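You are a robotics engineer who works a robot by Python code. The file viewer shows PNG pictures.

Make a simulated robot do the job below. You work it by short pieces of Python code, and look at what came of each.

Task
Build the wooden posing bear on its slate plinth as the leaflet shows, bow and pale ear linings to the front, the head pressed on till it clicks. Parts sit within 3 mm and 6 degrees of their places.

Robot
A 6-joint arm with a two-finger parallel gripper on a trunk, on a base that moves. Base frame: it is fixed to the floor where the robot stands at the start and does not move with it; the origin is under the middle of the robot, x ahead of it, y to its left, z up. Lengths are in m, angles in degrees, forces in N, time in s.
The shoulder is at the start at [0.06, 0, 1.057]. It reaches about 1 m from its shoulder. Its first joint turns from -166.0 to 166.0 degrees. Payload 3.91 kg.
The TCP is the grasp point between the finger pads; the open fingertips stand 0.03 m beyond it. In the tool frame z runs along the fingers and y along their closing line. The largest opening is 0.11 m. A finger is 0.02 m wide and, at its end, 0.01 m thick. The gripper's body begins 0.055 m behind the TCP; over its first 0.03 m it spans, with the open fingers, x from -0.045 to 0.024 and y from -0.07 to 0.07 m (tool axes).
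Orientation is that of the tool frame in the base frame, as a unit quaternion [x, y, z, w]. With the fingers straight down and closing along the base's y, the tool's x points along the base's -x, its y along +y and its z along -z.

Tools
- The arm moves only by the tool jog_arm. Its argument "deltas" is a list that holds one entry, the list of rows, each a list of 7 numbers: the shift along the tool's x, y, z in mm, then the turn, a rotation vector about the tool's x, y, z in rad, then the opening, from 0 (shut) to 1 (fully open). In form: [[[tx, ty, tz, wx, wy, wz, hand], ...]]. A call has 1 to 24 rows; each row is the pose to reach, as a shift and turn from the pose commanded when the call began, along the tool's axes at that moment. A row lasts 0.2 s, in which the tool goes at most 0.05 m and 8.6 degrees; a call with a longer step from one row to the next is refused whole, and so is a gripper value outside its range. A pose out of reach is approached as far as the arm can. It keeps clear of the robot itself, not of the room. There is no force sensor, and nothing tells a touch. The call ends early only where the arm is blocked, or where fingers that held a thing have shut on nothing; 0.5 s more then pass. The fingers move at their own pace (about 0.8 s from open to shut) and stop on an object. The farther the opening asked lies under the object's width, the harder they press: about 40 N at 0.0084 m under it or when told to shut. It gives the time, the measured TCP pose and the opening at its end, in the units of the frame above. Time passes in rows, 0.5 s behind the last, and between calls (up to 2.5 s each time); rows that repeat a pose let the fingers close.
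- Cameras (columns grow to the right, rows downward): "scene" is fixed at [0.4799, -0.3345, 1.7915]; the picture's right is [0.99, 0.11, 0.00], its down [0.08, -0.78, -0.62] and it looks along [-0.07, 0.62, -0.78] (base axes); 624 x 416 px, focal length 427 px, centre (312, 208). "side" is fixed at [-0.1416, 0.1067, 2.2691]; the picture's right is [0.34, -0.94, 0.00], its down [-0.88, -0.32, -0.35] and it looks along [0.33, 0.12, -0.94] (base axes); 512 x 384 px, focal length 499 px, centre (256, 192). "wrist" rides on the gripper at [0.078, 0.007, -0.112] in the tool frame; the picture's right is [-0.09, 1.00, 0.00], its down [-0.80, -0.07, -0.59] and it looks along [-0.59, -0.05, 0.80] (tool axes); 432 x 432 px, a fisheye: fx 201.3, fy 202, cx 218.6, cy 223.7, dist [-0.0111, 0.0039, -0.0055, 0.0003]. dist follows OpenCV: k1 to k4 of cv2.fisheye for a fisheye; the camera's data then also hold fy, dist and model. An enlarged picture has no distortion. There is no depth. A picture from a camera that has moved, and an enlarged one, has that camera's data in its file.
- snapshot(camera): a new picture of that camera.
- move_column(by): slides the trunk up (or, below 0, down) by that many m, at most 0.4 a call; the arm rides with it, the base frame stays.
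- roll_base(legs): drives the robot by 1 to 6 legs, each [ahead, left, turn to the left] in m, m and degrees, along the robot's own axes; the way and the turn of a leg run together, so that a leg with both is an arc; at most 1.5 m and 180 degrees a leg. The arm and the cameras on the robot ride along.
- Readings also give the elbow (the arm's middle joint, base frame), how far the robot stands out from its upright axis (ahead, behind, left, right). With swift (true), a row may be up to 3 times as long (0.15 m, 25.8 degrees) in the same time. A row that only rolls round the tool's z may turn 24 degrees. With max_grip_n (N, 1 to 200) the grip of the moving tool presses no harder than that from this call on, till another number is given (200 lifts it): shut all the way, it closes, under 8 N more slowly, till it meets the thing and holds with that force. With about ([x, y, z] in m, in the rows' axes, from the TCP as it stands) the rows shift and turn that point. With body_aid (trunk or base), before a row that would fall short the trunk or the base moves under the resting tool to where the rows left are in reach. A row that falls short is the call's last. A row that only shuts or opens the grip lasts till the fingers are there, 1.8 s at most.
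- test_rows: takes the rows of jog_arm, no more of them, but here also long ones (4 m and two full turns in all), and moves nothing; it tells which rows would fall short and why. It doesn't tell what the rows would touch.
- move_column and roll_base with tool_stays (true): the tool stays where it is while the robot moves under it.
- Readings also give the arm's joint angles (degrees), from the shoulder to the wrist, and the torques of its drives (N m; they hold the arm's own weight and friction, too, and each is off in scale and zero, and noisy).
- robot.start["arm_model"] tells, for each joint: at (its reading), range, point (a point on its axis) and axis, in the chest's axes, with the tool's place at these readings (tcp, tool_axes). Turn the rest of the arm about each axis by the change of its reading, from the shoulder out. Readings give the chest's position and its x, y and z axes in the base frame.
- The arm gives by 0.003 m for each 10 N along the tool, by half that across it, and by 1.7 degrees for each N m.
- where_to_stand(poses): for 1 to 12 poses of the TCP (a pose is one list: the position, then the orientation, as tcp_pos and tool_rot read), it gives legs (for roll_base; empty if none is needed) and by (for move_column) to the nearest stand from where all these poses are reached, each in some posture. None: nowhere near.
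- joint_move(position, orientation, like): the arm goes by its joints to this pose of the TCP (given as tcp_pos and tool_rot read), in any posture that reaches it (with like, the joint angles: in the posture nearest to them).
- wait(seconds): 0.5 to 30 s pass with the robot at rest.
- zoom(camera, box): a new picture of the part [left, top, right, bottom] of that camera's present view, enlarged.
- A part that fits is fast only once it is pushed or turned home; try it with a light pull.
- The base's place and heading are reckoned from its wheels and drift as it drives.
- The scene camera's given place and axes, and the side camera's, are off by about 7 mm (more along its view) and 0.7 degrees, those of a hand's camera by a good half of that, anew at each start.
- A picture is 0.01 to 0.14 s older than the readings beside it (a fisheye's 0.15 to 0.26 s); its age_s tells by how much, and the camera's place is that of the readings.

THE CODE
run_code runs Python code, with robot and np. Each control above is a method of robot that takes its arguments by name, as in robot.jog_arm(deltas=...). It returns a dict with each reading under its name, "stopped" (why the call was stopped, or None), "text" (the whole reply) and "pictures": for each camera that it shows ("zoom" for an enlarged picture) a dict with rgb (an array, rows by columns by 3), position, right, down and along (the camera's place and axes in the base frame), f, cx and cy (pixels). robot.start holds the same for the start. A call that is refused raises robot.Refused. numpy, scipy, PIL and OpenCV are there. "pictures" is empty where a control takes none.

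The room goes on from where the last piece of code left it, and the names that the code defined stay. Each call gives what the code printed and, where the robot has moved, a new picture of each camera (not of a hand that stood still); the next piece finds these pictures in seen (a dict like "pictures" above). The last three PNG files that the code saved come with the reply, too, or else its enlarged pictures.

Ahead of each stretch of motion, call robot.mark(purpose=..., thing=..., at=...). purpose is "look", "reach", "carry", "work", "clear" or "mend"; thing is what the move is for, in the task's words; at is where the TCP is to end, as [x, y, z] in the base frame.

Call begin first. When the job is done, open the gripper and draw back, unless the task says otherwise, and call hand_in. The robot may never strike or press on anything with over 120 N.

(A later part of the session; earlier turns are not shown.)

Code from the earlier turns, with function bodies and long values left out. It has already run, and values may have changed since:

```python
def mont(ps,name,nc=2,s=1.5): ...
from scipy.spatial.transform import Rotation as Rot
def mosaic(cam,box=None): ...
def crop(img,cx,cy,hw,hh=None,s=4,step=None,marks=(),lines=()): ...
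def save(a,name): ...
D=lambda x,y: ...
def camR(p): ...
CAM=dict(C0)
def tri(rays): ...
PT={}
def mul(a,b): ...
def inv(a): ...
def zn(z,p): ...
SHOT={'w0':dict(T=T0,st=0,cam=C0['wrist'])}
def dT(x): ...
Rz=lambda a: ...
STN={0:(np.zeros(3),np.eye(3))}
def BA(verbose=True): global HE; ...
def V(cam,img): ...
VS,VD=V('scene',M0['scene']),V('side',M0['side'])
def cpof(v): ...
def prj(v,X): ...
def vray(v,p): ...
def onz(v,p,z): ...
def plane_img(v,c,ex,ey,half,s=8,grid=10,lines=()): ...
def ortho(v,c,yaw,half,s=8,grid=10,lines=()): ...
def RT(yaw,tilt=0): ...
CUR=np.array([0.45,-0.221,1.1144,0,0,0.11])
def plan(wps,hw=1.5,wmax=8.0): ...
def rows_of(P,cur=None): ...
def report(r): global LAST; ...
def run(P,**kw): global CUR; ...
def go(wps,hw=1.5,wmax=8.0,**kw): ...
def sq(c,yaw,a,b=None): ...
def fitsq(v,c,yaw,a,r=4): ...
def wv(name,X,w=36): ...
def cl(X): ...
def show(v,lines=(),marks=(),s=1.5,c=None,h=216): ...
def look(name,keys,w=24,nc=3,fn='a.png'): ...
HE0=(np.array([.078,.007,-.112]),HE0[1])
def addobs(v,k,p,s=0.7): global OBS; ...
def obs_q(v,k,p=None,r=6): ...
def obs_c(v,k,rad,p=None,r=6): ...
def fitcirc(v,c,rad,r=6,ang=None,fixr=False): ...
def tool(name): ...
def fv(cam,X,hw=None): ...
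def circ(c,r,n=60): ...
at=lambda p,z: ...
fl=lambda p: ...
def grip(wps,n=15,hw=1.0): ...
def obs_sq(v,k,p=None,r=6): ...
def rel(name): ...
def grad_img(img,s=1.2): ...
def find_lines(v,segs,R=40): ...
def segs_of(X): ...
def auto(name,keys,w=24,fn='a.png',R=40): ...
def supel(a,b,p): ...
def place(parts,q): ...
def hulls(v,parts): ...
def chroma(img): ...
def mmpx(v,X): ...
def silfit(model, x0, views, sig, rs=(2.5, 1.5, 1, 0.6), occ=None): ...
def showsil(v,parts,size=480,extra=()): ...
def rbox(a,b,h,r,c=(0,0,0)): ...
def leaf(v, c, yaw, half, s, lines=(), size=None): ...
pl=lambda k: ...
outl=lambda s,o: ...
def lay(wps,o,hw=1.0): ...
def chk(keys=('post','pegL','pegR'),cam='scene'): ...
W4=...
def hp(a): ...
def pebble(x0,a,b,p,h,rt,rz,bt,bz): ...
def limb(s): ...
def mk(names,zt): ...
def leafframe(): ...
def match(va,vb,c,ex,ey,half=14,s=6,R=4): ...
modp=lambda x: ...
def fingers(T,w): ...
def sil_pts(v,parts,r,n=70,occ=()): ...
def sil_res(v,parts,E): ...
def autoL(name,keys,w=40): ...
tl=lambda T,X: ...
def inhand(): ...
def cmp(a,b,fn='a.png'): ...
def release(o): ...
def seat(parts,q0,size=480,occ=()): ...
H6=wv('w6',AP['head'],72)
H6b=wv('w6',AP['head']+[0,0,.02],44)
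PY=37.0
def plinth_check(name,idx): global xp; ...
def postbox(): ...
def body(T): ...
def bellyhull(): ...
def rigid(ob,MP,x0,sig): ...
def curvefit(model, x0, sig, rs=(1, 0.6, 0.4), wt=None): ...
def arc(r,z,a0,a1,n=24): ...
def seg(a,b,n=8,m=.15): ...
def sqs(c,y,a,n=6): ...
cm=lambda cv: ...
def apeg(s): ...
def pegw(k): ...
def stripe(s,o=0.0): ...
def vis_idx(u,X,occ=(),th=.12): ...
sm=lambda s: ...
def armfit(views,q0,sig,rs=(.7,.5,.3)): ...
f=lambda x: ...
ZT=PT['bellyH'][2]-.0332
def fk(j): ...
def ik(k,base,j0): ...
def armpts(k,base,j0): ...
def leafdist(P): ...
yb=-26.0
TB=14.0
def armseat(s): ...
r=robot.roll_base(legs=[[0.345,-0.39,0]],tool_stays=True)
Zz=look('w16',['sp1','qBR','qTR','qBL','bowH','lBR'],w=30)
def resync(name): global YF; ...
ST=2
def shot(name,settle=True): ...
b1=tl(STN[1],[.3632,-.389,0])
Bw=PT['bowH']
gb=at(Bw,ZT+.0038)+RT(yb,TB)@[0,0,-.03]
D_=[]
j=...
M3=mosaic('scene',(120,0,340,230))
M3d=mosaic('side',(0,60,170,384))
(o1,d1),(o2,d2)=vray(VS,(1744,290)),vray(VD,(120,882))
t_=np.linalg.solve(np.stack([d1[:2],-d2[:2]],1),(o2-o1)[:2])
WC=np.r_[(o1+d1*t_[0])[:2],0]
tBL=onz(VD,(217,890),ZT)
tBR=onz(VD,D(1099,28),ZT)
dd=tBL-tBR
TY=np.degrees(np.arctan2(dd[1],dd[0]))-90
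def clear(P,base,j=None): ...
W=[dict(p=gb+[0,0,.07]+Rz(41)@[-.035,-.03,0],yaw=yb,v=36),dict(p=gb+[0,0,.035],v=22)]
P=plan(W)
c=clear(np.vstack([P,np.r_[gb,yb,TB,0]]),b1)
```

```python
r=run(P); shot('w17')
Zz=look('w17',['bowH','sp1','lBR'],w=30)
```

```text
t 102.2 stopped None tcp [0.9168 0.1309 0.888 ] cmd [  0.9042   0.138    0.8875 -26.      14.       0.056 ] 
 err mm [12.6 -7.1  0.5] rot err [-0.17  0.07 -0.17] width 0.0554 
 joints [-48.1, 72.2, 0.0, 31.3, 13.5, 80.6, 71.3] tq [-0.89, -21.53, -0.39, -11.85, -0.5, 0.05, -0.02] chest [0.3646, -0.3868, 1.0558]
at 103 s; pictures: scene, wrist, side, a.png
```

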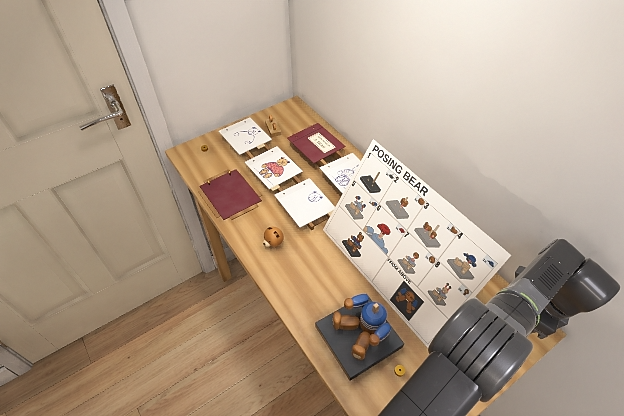

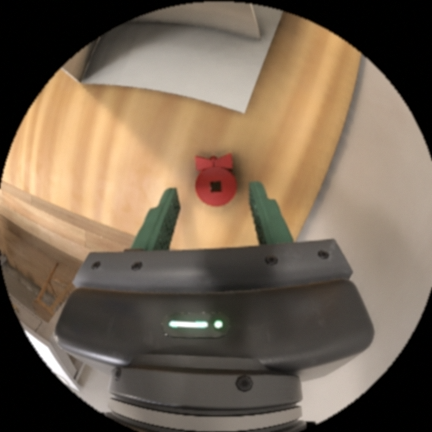

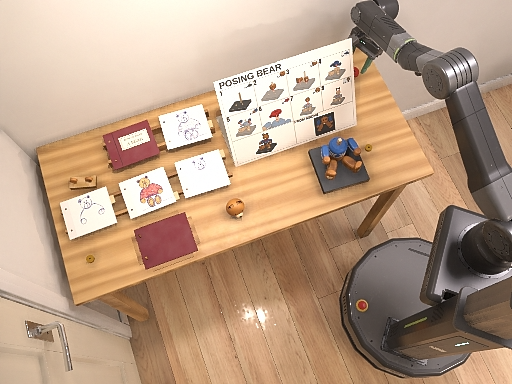

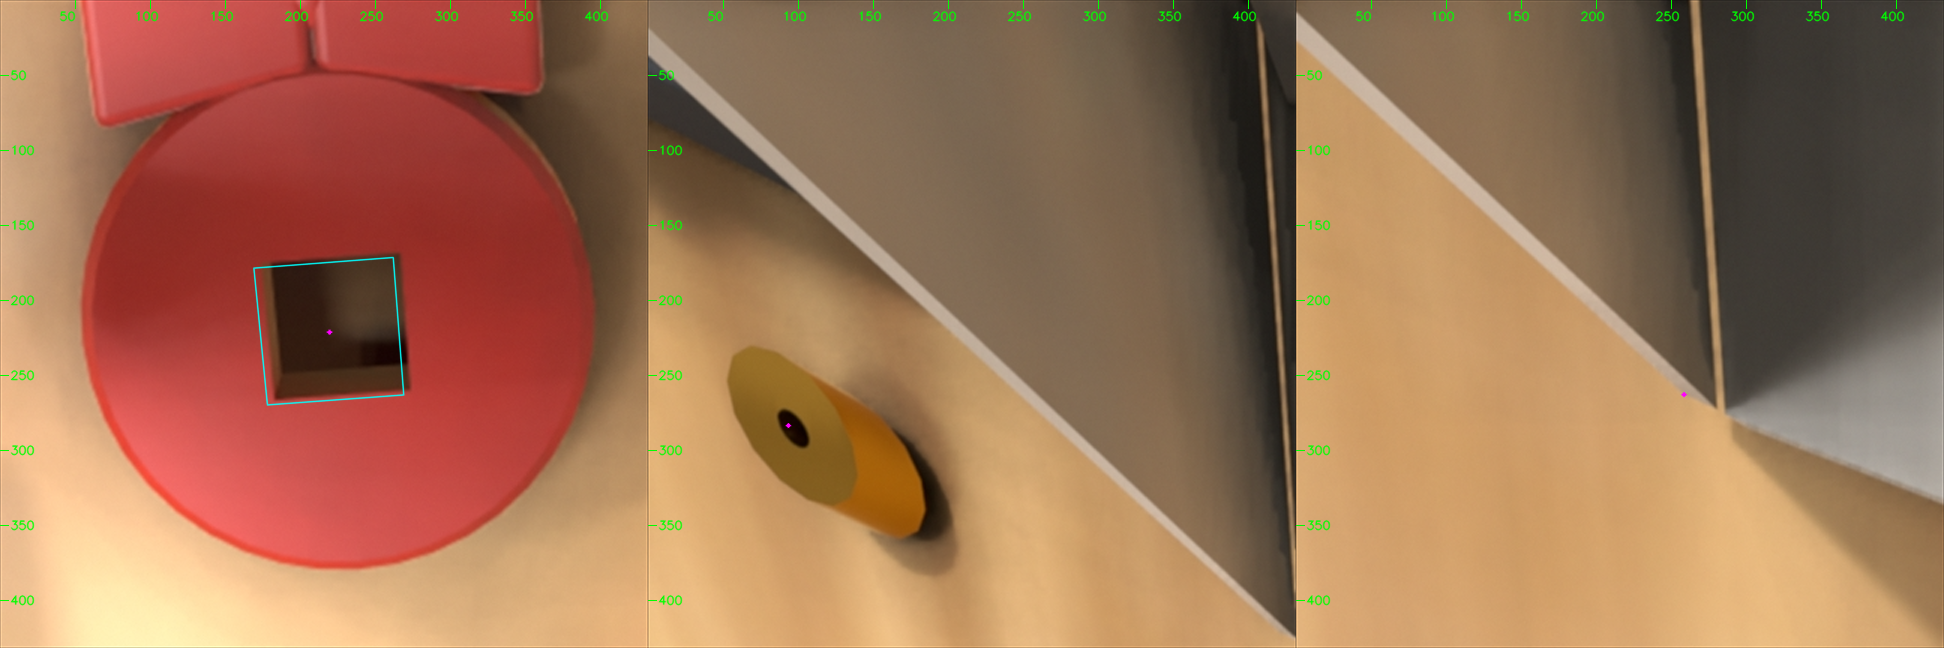

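```python
ST=0; SHOT['w17']['st']=0
obs_sq(Zz['bowH'],'bowH',(224,218),3); obs_c(Zz['sp1'],'sp1',.00275,(97,285),3); BA(False); T=rel('w17')
Bw=PT['bowH']; print(fitcirc(Zz['bowH'],Bw-[0,0,.001],.0198,4,np.arange(-150,100,5)))
off=T[0]-CUR[:3]; gb=Bw+[0,0,-.009+.0038]+RT(yb,TB)@[0,0,-.03]+Rz(yb)@[-.002,0,0]; GB=(gb-Bw)@Rz(yb)
r=grip([dict(p=gb-off+[0,0,.008],v=16),dict(p=gb-off,v=6)],n=15)
assert 0.036<r['width']<0.042
hA=inhand()
Pp=PT['post']; tg=Pp+[0,0,-.0281+.009]+Rz(PY)@GB; hv=Pp+[0,0,.009+.007]+Rz(PY)@GB
robot.mark(purpose='carry',thing='red bow',at=fl(tg))
W=[dict(d=[0,0,.025],v=20),dict(p=gb+[0,0,.09]+Rz(41)@[-.03,-.02,0],v=36),dict(p=[.76,.045,1.0],yaw=-8),dict(p=hv+[0,0,.018],yaw=PY,v=36),dict(p=hv,v=12)]
P=plan(W); c=clear(P,b1); assert c.min()>18
print(robot.test_rows(deltas=[rows_of(P)])['text'])
r=run(P); shot('w18'); cmp(hA,inhand())
```

```text
bowH shift [-0.045  0.644  0.   ] yaw -26.1 size 10.56
sp1 [0.7957 0.4307 0.    ] 0.0026461197998856635
w17 tool [0.9043 0.138  0.8881] minus cmd [ 0.1293 -0.0834  0.5857] rot [-0.1199 -0.0612  0.0067]
(array([0.8979, 0.1416, 0.8273]), np.float64(0.019846455501672883))
t 106.0 stopped None tcp [0.9148 0.1322 0.8514] cmd [  0.9025   0.1394   0.8516 -26.      14.       0.    ] 
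 err mm [12.3 -7.2 -0.2] rot err [-0.08  0.05 -0.3 ] width 0.0387 
 joints [-48.2, 74.6, 0.0, 32.1, 13.7, 77.5, 70.7] tq [-1.13, -20.93, -0.51, -12.29, -0.5, 0.15, 0.03] chest [0.3646, -0.3868, 1.0558]
min clearance leaflet/back wall/left wall [ 12.  22. 813.] end joints [-75.  44.   0.  73.   9.  74.  35.]
Traceback (most recent call last):
  File "code71", line 12, in <module>
    P=plan(W); c=clear(P,b1); assert c.min()>18
                                     ^^^^^^^^^^
AssertionError
at 106 s; pictures: scene, wrist, side, 492_zoom.png
```

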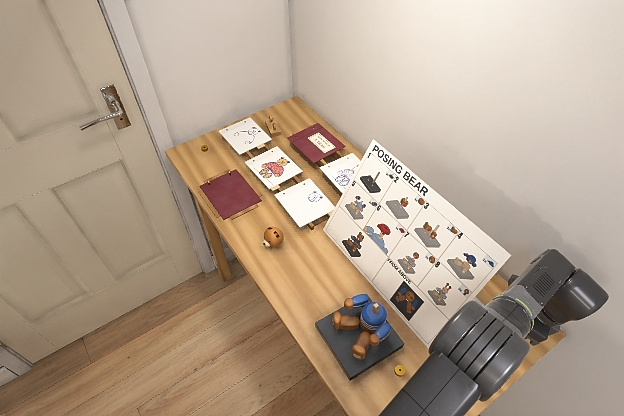

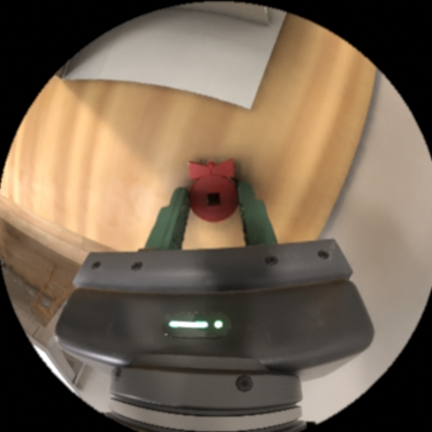

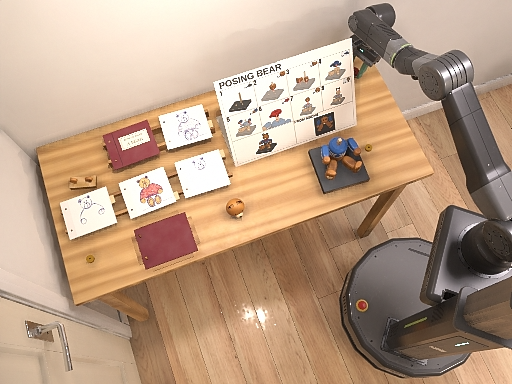

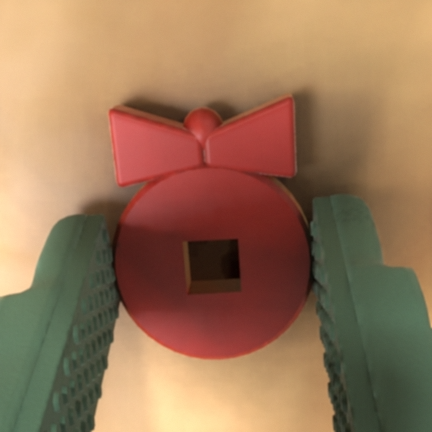

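```python
shot('w18',False); CAM['w18']=(CAM['w18'][0]+off,CAM['w18'][1]); v=wv('w18',Bw,60); SHOT.pop('w18'); v['cp']=CAM['w18']
BOWC=sqs([0,0,0],0,.0106,10)+[arc(19.85,-1,-70,70,30)]
def bowfit(vv,q0,sig,rs=(1,.6,.3)):
    it=[(u,X) for u in vv for X in BOWC[:u.get('n',9)]]; q,sd=curvefit(cm(it),q0,sig,rs); return q,sd,cm(it)(q)
q,sd,cvs=bowfit([v],np.r_[Bw*1000,yb-4,0,0],[2,2,1,4,0,0]); print(q,sd); dy=q[3]-yb
GB=(gb-q[:3]/1000)@Rz(yb); yb2=PY-dy
tg=Pp+[0,0,-.0281+.009]+Rz(yb2)@GB; hv=Pp+[0,0,.009+.007]+Rz(yb2)@GB
robot.mark(purpose='carry',thing='red bow',at=fl(tg))
W=[dict(d=[0,0,.025],v=20),dict(p=gb+[0,0,.085]+Rz(41)@[-.03,-.03,0],v=36),dict(p=[.765,.005,.995],yaw=-6),dict(p=hv+[0,0,.018],yaw=yb2,v=36),dict(p=hv,v=12)]
P=plan(W); c=clear(P,b1); assert c.min()>18 and abs(dy)<8
r=run(P); shot('w18'); cmp(hA,inhand())
```

```text
rms 0.42
[898.0314 141.4062 827.3697 -26.9106   0.       0.    ] [0.0504 0.0403 0.1696 0.4014 0.     0.    ]
min clearance leaflet/back wall/left wall [ 24.  22. 812.] end joints [-75.  44.   0.  72.   9.  75.  34.]
t 110.5 stopped None tcp [0.5885 0.1072 0.9849] cmd [ 0.5766  0.1134  0.9849 37.9106 14.      0.    ] 
 err mm [11.9 -6.2  0. ] rot err [-0.04 -0.18 -0.4 ] width 0.0387 
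 joints [-75.5, 44.2, 0.0, 72.5, 8.6, 74.4, 34.7] tq [-0.75, -15.16, -0.3, -10.47, -0.48, 0.32, -0.04] chest [0.3634, -0.3881, 1.057]
at 111 s; pictures: scene, wrist, side, a.png
```

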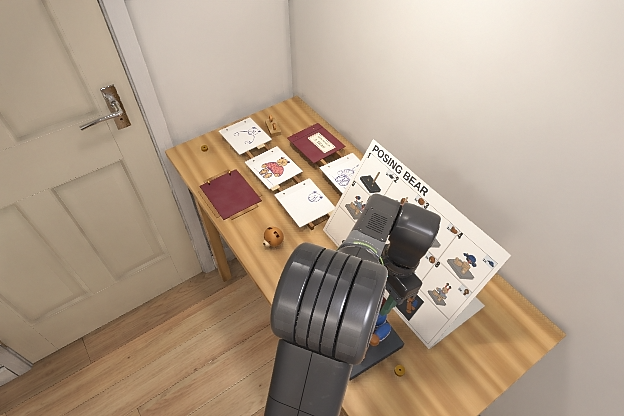

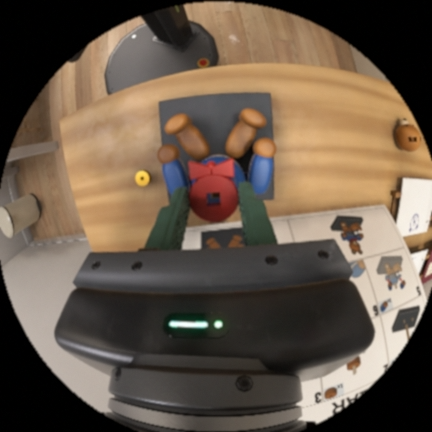

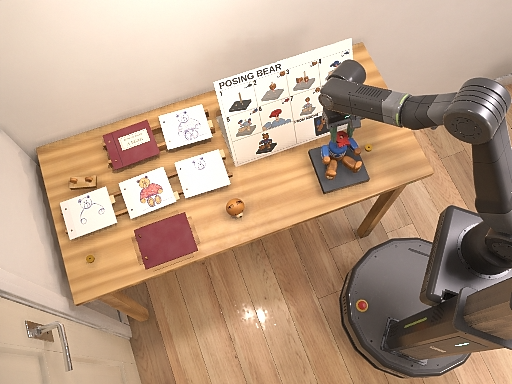

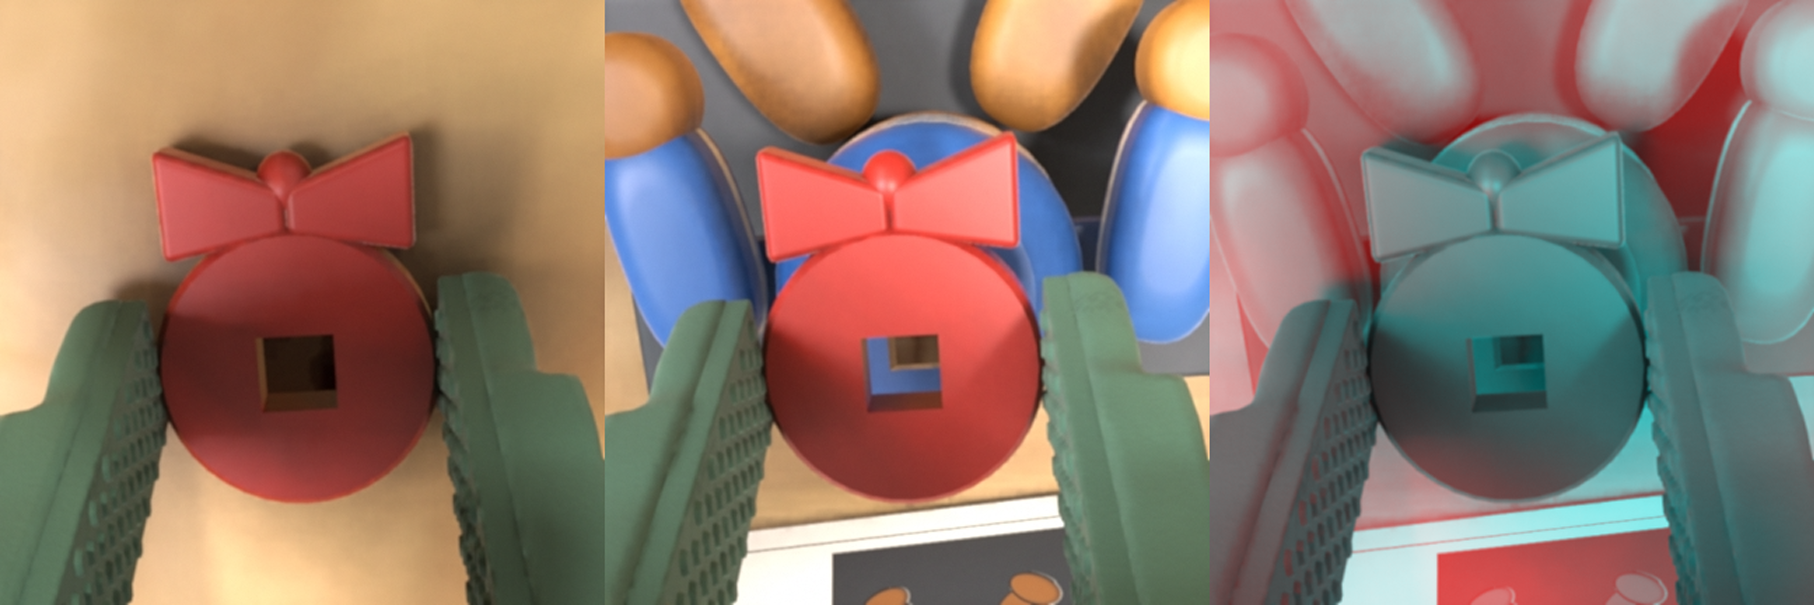

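```python
auto('w18',['sp1','qBR'],fn=None); autoL('w18',['Lbear','L6']); BA(False); T=rel('w18'); ZP=PT['post'][2]-.1006; Pp=PT['post']
plinth_check('w18',[1,2])
hb=T[0]-Rz(yb2)@GB; v=wv('w18',hb,56); vz=wv('w18',hb,22); vz['n']=4; vd=fv('side',hb-[0,0,.01],(40,30))
for sg in([2,2,1,4,0,0],[2,2,1,4,2,2]):
    q,sd,cvs=bowfit([v,vz],np.r_[hb*1000,PY,0,0],sg); print(q,sd.round(2),q[:3]-Pp*1000)
Lp=[(cl(sq(Pp,PY,.0075)),(0,255,0)),(cl(sq(Pp-[0,0,.0022],PY,.01)),(0,255,0))]; Lb=[cl(sq(q[:3]/1000,q[3],.0106)),cl(sq(q[:3]/1000-[0,0,.009],q[3],.0106)),circ(q[:3]/1000-[0,0,.001],.01985)]
mont([show(v,Lb+Lp),show(vz,Lb+Lp),show(vd,Lb+Lp,c=hb-[0,0,.01])],'a.png',nc=3,s=1)
```

```text
sp1 [-1.6072  0.7524  0.    ] 0.0027520144597449002
qBR [-0.4104 -0.4336]
Lbear 0.96 [ 1.17 -1.26  0.1 ]
L6 0.38 [ 24.74 -26.34   2.41]
  dropped
w18 tool [0.5779 0.1126 0.9847] minus cmd [ 1.2979 -0.7467 -0.1531] rot [-0.0384 -0.2306 -0.2318]
rms 0.76
rms 0.34
plinth in wrist [-0.097   0.2435 -0.0571  0.      1.4921  0.    ]
rms 0.31
[573.9066 109.3641 960.4314  36.6085   0.       0.    ] [0.04 0.02 0.14 0.25 0.   0.  ] [ 1.3555 -0.8122 16.3779]
rms 0.3
[573.9211 109.3648 960.3833  36.6386   0.2058  -0.0756] [0.07 0.03 0.25 0.25 0.26 0.33] [ 1.37   -0.8115 16.3298]
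at 111 s; pictures: a.png
```

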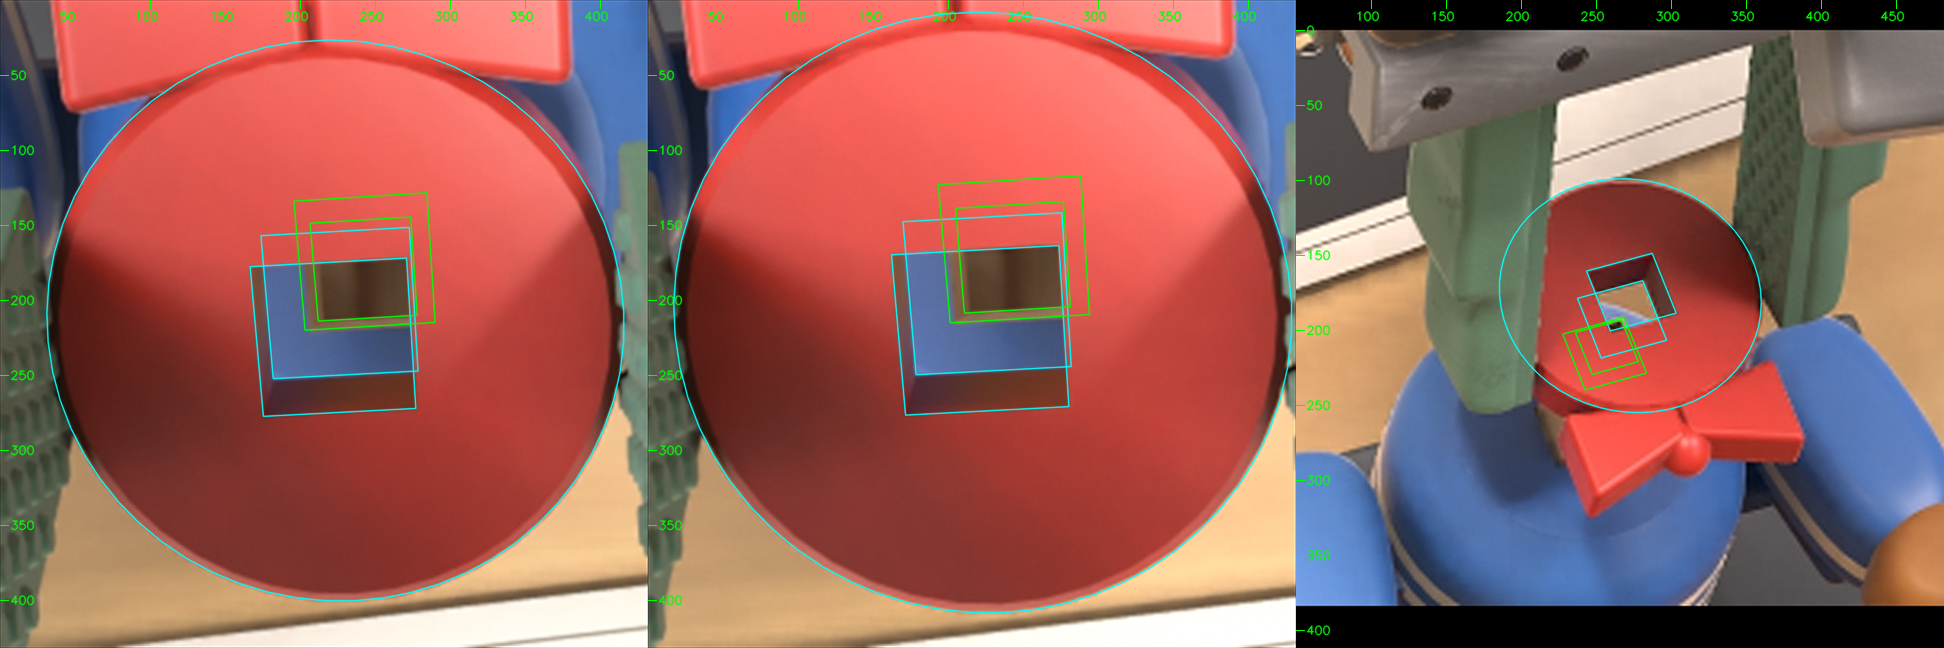

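```python
h0=inhand()
r=go([dict(d=[-.0013,.00085,-.004],yaw=CUR[3]+.4,v=4),dict(d=[0,0,-.008],v=4),dict(d=[0,0,-.018],v=9),dict(d=[0,0,-.0046],v=4)],hw=1)
cmp(h0,inhand())
# head geometry from the pictures taken so far
def cpx(v,c,h,s,X,Y): cx,cy=prj(v,c)[0]; return np.array([int(cx-h)+X/s,int(cy-h)+Y/s])
sS=lambda X,Y:np.array([1568+X/4.5,1347+(Y-648)/4.5]); sD=lambda X,Y:np.array([1340+(X-648)/4.5,1172+(Y-648)/4.5])
HF={'Rif':[(VS,sS(319,875)),(VD,sD(1025,898)),(H6b,(166,246)),(W4['head'],(238,263))],
'Rib':[(VS,sS(387,822)),(VD,sD(984,831)),(H6b,(220,307)),(W4['head'],(211,295))],
'Rof':[(VS,sS(437,1026)),(VD,sD(1154,855)),(W4['head'],(152,239))],
'Rob':[(VS,sS(503,977)),(VD,sD(1117,792)),(W4['head'],(129,270))],
'Lif':[(VS,sS(242,810)),(VD,sD(933,948)),(H6b,(244,216.5))],
'Lib':[(VS,sS(309,756)),(VD,sD(892,881)),(H6b,(296.5,279))],
'Lof':[(VD,sD(806,1045)),(H6b,(396.5,134.5))],
'Lob':[(VD,sD(767,984)),(H6,(327,261))],
'eR':[(VS,sS(223,1113)),(VD,sD(1151,1067)),(W4['head'],(220,167))],'eL':[(VS,sS(82,989)),(VD,sD(984,1159)),(H6,(205,142.5))],
'nose':[(VS,sS(84,1175)),(VD,sD(1118,1222)),(H6,(152,92)),(W4['head'],(252,123))]}
HP={}
for k,o in HF.items(): HP[k],e=tri([vray(u,p) for u,p in o]); print(k,HP[k],np.round(e,2))
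ks=[k for k in HP if k[0] in'LR']; hc0=np.mean([HP[k] for k in ks],0); d=sum(HP[k]*(1 if k[0]=='L' else -1) for k in ks); HY=np.degrees(np.arctan2(d[1],d[0]))-90; print(hc0,HY)
for k in HP: print(k,((HP[k]-at(hc0,ZT))@Rz(HY)*1000).round(1))
```

```text
t 113.6 stopped None tcp [0.5869 0.1065 0.9495] cmd [ 0.5753  0.1142  0.9503 38.3106 14.      0.    ] 
 err mm [11.6 -7.7 -0.8] rot err [-0.23 -0.1  -0.17] width 0.0387 
 joints [-75.7, 47.2, 0.0, 73.6, 8.8, 70.6, 33.7] tq [-0.62, -15.27, -0.35, -9.91, -0.64, 0.4, -0.01] chest [0.3633, -0.388, 1.057]
Rif [0.3029 0.3341 0.8677] [0.06 0.16 0.07 0.16]
Rib [0.3085 0.3411 0.8678] [0.09 0.16 0.15 0.11]
Rof [0.3156 0.3239 0.8579] [0.13 0.04 0.12]
Rob [0.3212 0.3305 0.858 ] [0.15 0.11 0.05]
Lif [0.294  0.3414 0.8676] [0.09 0.03 0.12]
Lib [0.2996 0.3485 0.8679] [0.08 0.13 0.15]
Lof [0.2818 0.3521 0.8573] [0.06 0.06]
Lob [0.287  0.3588 0.8575] [0.15 0.15]
eR [0.2948 0.3167 0.8501] [0.11 0.06 0.07]
eL [0.2783 0.3302 0.8503] [0.14 0.13 0.18]
nose [0.2798 0.3152 0.8392] [0.22 0.05 0.08 0.3 ]
[0.3013 0.3413 0.8627] 50.32880767864012
Rif [-4.5 -5.8 48.1]
Rib [ 4.5 -5.7 48.2]
Rof [ -4.3 -22.1  38.3]
Rob [  4.3 -22.2  38.4]
Lif [-4.6  5.7 48. ]
Lib [ 4.4  5.9 48.3]
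Lof [-4.2 21.9 37.7]
Lob [ 4.4 22.2 37.9]
eR [-23.1 -10.7  30.5]
eL [-23.3  10.7  30.7]
nose [-33.8  -0.1  19.6]
at 114 s; pictures: scene, wrist, side, a.png
```

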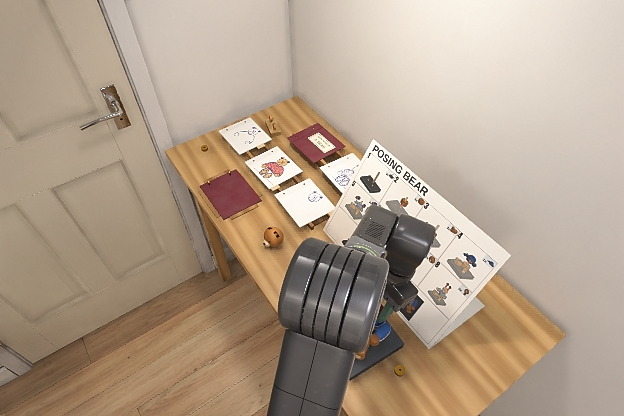

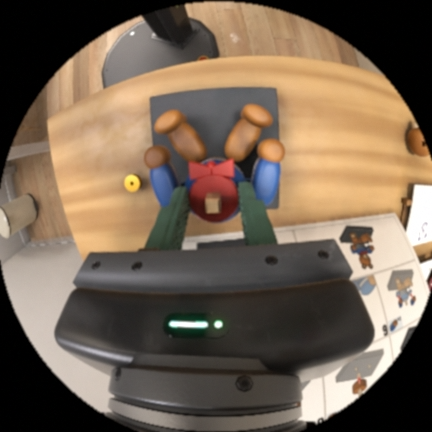

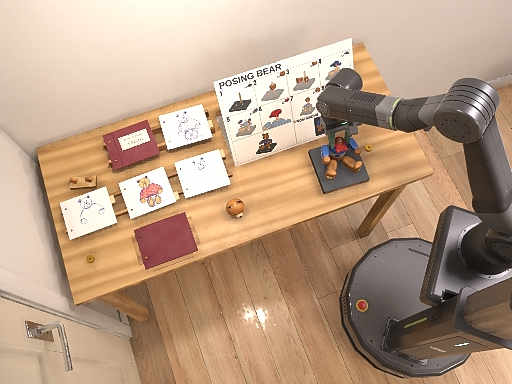

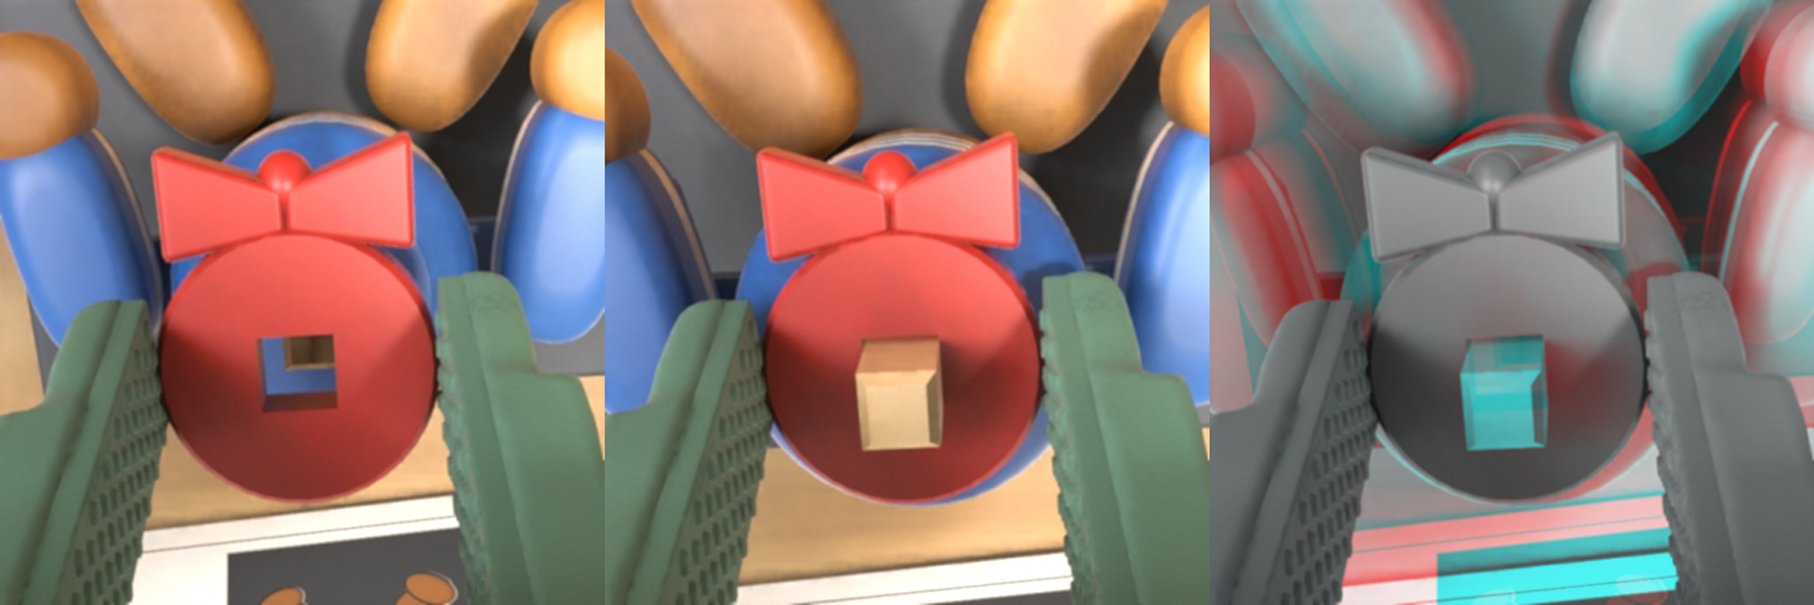

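```python
robot.mark(purpose='clear',thing='red bow',at=fl(CUR[:3]+[0,0,.04]))
r=release(.048)
HM={'Rif':(-4.47,-5.8,48.15),'Rib':(4.47,-5.8,48.15),'Rof':(-4.3,-22.1,38.1),'Rob':(4.3,-22.1,38.1)}
HM.update({'L'+k[1:]:(p[0],-p[1],p[2]) for k,p in HM.items()})
Hc=at(hc0,ZT); gh=Hc+[0,0,.043]
robot.mark(purpose='reach',thing='head of the bear',at=fl(gh))
W=[dict(d=[0,0,.042],v=25),dict(p=at(CUR[:3]*.8+gh*.2,1.0),yaw=41,tilt=10,o=.058),dict(p=gh+[0,0,.095]+(CUR[:3]-gh)*[.1,.1,0],yaw=HY,tilt=0,o=.076),dict(p=gh+[0,0,.07],v=28),dict(p=gh+[0,0,.045],v=20)]
P=plan(W); c=clear(np.vstack([P,np.r_[gh,HY,0,0]]),b1); assert c.min()>18; print(robot.test_rows(deltas=[rows_of(P)])['text'])
r=run(P); shot('w19')
bt=Pp-[0,0,.0191]; ims=[]
for c in('scene','side'):
    u=fv(c,bt,(48,32) if c=='scene' else (40,30)); ims.append(show(u,[cl(sq(bt,PY,.0106)),circ(bt-[0,0,.001],.01985),cl(sq(Pp,PY,.0075))],c=bt))
v=wv('w19',Hc+[0,0,.03],84)
def headw(q): return [cl(place([np.array([HM[s+k] for k in('if','ib','ob','of')])/1000],q)[0]) for s in'LR']
ims.append(show(v,headw([*Hc*1000,HY]))); mont(ims,'a.png',nc=3,s=1)
```

```text
t 114.4 stopped None tcp [0.5872 0.1064 0.9499] cmd [ 0.5753  0.1142  0.9503 38.3106 14.      0.048 ] 
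 err mm [11.9 -7.8 -0.4] rot err [-0.36 -0.16 -0.41] width 0.048 
 joints [-75.7, 47.2, 0.0, 73.6, 8.8, 70.7, 33.7] tq [-1.06, -15.64, -0.5, -10.18, -0.55, 0.46, -0.04] chest [0.3634, -0.388, 1.057]
min clearance leaflet/back wall/left wall [ 99. 261. 480.] end joints [-104.   74.    0.   33.    0.   73.   54.]
every row is in reach
t 118.5 stopped None tcp [0.3143 0.3349 0.9063] cmd [ 0.3013  0.3413  0.9076 50.3288  0.      0.076 ] 
 err mm [13.  -6.4 -1.3] rot err [-0.26 -0.25 -0.12] width 0.0752 
 joints [-103.8, 70.8, 0.0, 32.5, -0.1, 76.7, 53.4] tq [-0.69, -20.9, -0.29, -12.88, -0.71, 0.19, -0.04] chest [0.362, -0.3873, 1.0564]
at 119 s; pictures: scene, wrist, side, a.png
```

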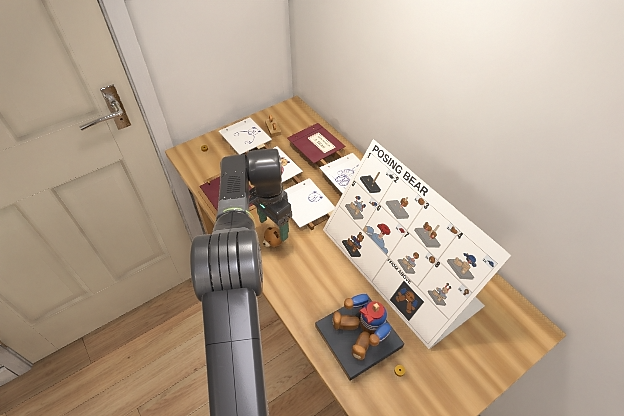

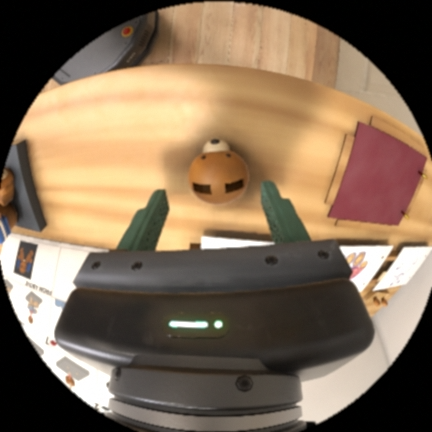

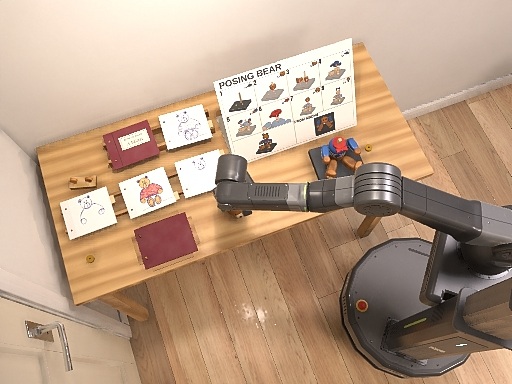

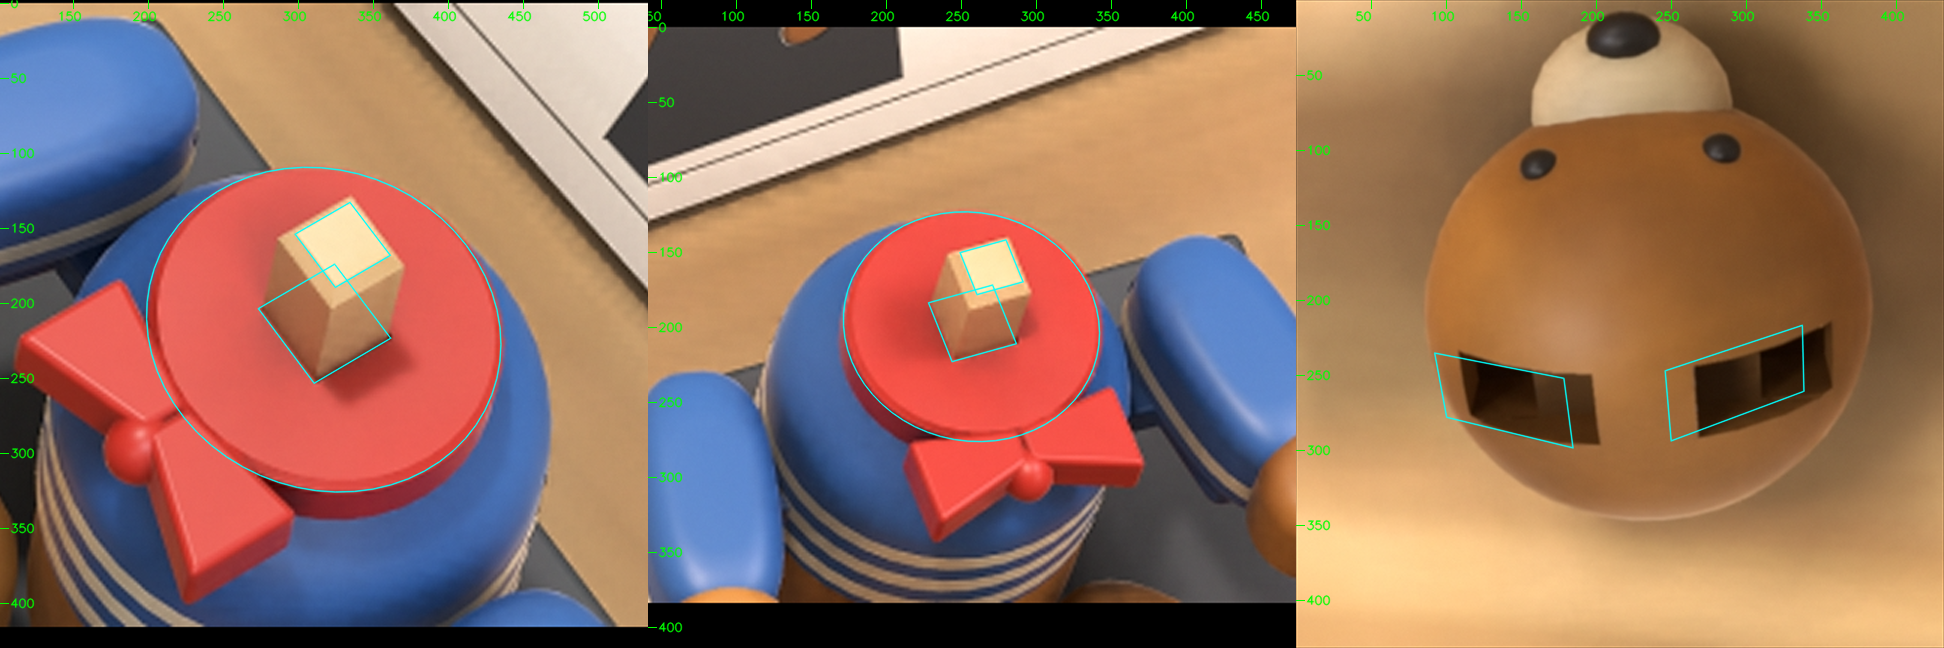

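```python
c19={'Rof':(1457,351),'Rif':(1592,375),'Rib':(1600,444),'Rob':(1470,416),'Lif':(1695,366),'Lof':(1831,321),'Lob':(1832,388),'Lib':(1699,438),'eR':(1538,164),'eL':(1722,148),'nose':(1623,35)}
for k,p in c19.items(): HF[k].append((v,((p[0]-1296+.5)/1.5,(p[1]+.5)/1.5)))
for k,o in HF.items():
    PT['H'+k]=HP[k]
    for u,p in o: addobs(u,'H'+k,p,.7 if u['key'][0]=='w' else .2)
BA(False); T=rel('w19'); ZT=PT['bellyH'][2]-.0332
hc0=np.mean([PT['H'+k] for k in ks],0); d=sum(PT['H'+k]*(1 if k[0]=='L' else -1) for k in ks); HY=np.degrees(np.arctan2(d[1],d[0]))-90; Hc=at(hc0,ZT); print(Hc,HY)
for k in HP: print(k,((PT['H'+k]-Hc)@Rz(HY)*1000).round(1))
_i=np.arange(3000)+.5; _z=1-2*_i/3000; SPH=np.stack([np.sqrt(1-_z**2)*np.cos(_i*2.39996),np.sqrt(1-_z**2)*np.sin(_i*2.39996),_z],1)
def headshape(s): return [(SPH*s[:3]+[0,0,s[3]])/1000,(SPH[::3]*s[4:7]+[s[7],0,s[8]])/1000]
HV=[('h',u) for u in(VS,VD,H6,W4['head'],v)]
xh,sd=silfit(lambda x:{'h':place(headshape(x),[x[9],x[10],ZT*1000,x[11]])},[25.3,28,26.5,22.5,10,12,9,-24,16,*Hc[:2]*1000,HY],HV,[2]*11+[1],rs=(2,1.2,.6,.4)); print(xh.round(2))
HEAD=headshape(xh); qh=np.r_[xh[9:11],ZT*1000,xh[11]]
mont([showsil(u,place(HEAD,qh),380,headw(qh)) for _,u in HV],'a.png',nc=5,s=1)
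```

```text
w19 tool [0.3039 0.3397 0.907 ] minus cmd [ 2.5139 -1.6085 -0.6188] rot [-0.3801 -0.1013 -0.0263]
[0.301  0.3414 0.8196] 50.480847640053895
Rif [-4.5 -5.8 48.1]
Rib [ 4.5 -5.7 48.1]
Rof [ -4.3 -22.4  38.5]
Rob [  4.4 -22.3  38.4]
Lif [-4.6  5.9 48.3]
Lib [ 4.5  5.8 48.2]
Lof [-4.3 22.2 38.1]
Lob [ 4.4 22.2 38. ]
eR [-23.1 -10.7  30.4]
eL [-23.1  10.7  30.6]
nose [-33.8  -0.1  19.6]
rms 0.77
[ 26.25  28.57  27.16  21.68  11.46  12.6    9.99 -23.25  15.39 301.03 341.3   50.5 ]
at 119 s; pictures: a.png
```

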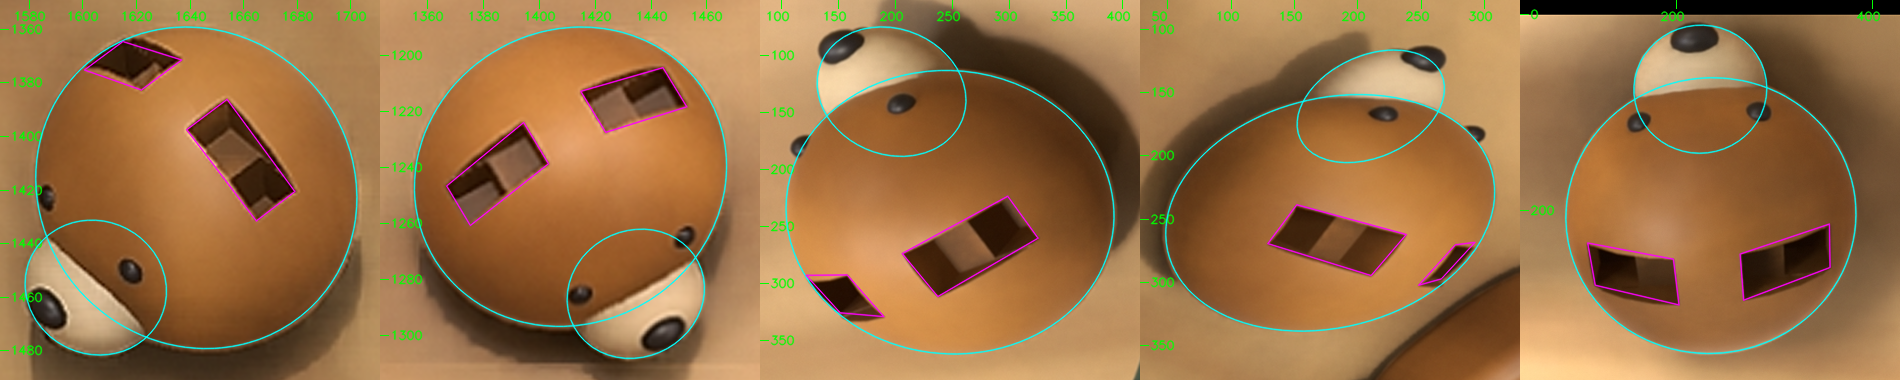

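```python
off=T[0]-CUR[:3]; gh=qh[:3]/1000+[0,0,.040]
robot.mark(purpose='reach',thing='head of the bear',at=fl(gh))
r=grip([dict(p=gh-off+[0,0,.025],yaw=qh[3],v=18),dict(p=gh-off,v=16)],n=35)
assert 0.052<r['width']<0.06
def inhand(): return robot.zoom(camera='wrist',box=[158,145,272,259])['pictures']['zoom']
hA=inhand()
Pp=PT['post']; tg=Pp+[0,0,-.0191+.040]; hv=Pp+[0,0,.047]-[.0013,-.0008,0]
robot.mark(purpose='carry',thing='head of the bear',at=fl(tg))
W=[dict(d=[0,0,.035],v=26),dict(p=at(gh*.55+tg*.45,hv[2]+.014),yaw=44),dict(p=hv+[0,0,.015],yaw=PY+.2,v=38),dict(p=hv,v=12)]
P=plan(W); c=clear(P,b1); assert c.min()>18
r=run(P); shot('w20'); cmp(hA,inhand())
```

```text
t 121.6 stopped None tcp [0.312  0.3359 0.8587] cmd [ 0.2985  0.3429  0.8603 50.4976  0.      0.    ] 
 err mm [13.5 -7.  -1.6] rot err [ 0.04 -0.36 -0.19] width 0.0562 
 joints [-104.1, 74.4, 0.0, 33.1, -0.3, 72.5, 53.7] tq [-0.56, -21.35, -0.49, -12.26, -0.86, 0.15, 0.0] chest [0.362, -0.3873, 1.0563]
min clearance leaflet/back wall/left wall [129. 314. 477.] end joints [-79.  39.   0.  82.   0.  59.  42.]
t 125.5 stopped None tcp [0.5818 0.1045 0.9893] cmd [ 0.5712  0.1111  0.991  37.2     0.      0.    ] 
 err mm [10.6 -6.6 -1.7] rot err [ 0.11  0.04 -0.26] width 0.0562 
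 joints [-79.5, 38.7, 0.0, 82.2, 0.1, 58.9, 42.2] tq [-1.03, -14.03, -0.41, -10.07, -0.74, -0.05, 0.02] chest [0.364, -0.3869, 1.0563]
at 126 s; pictures: scene, wrist, side, a.png
```

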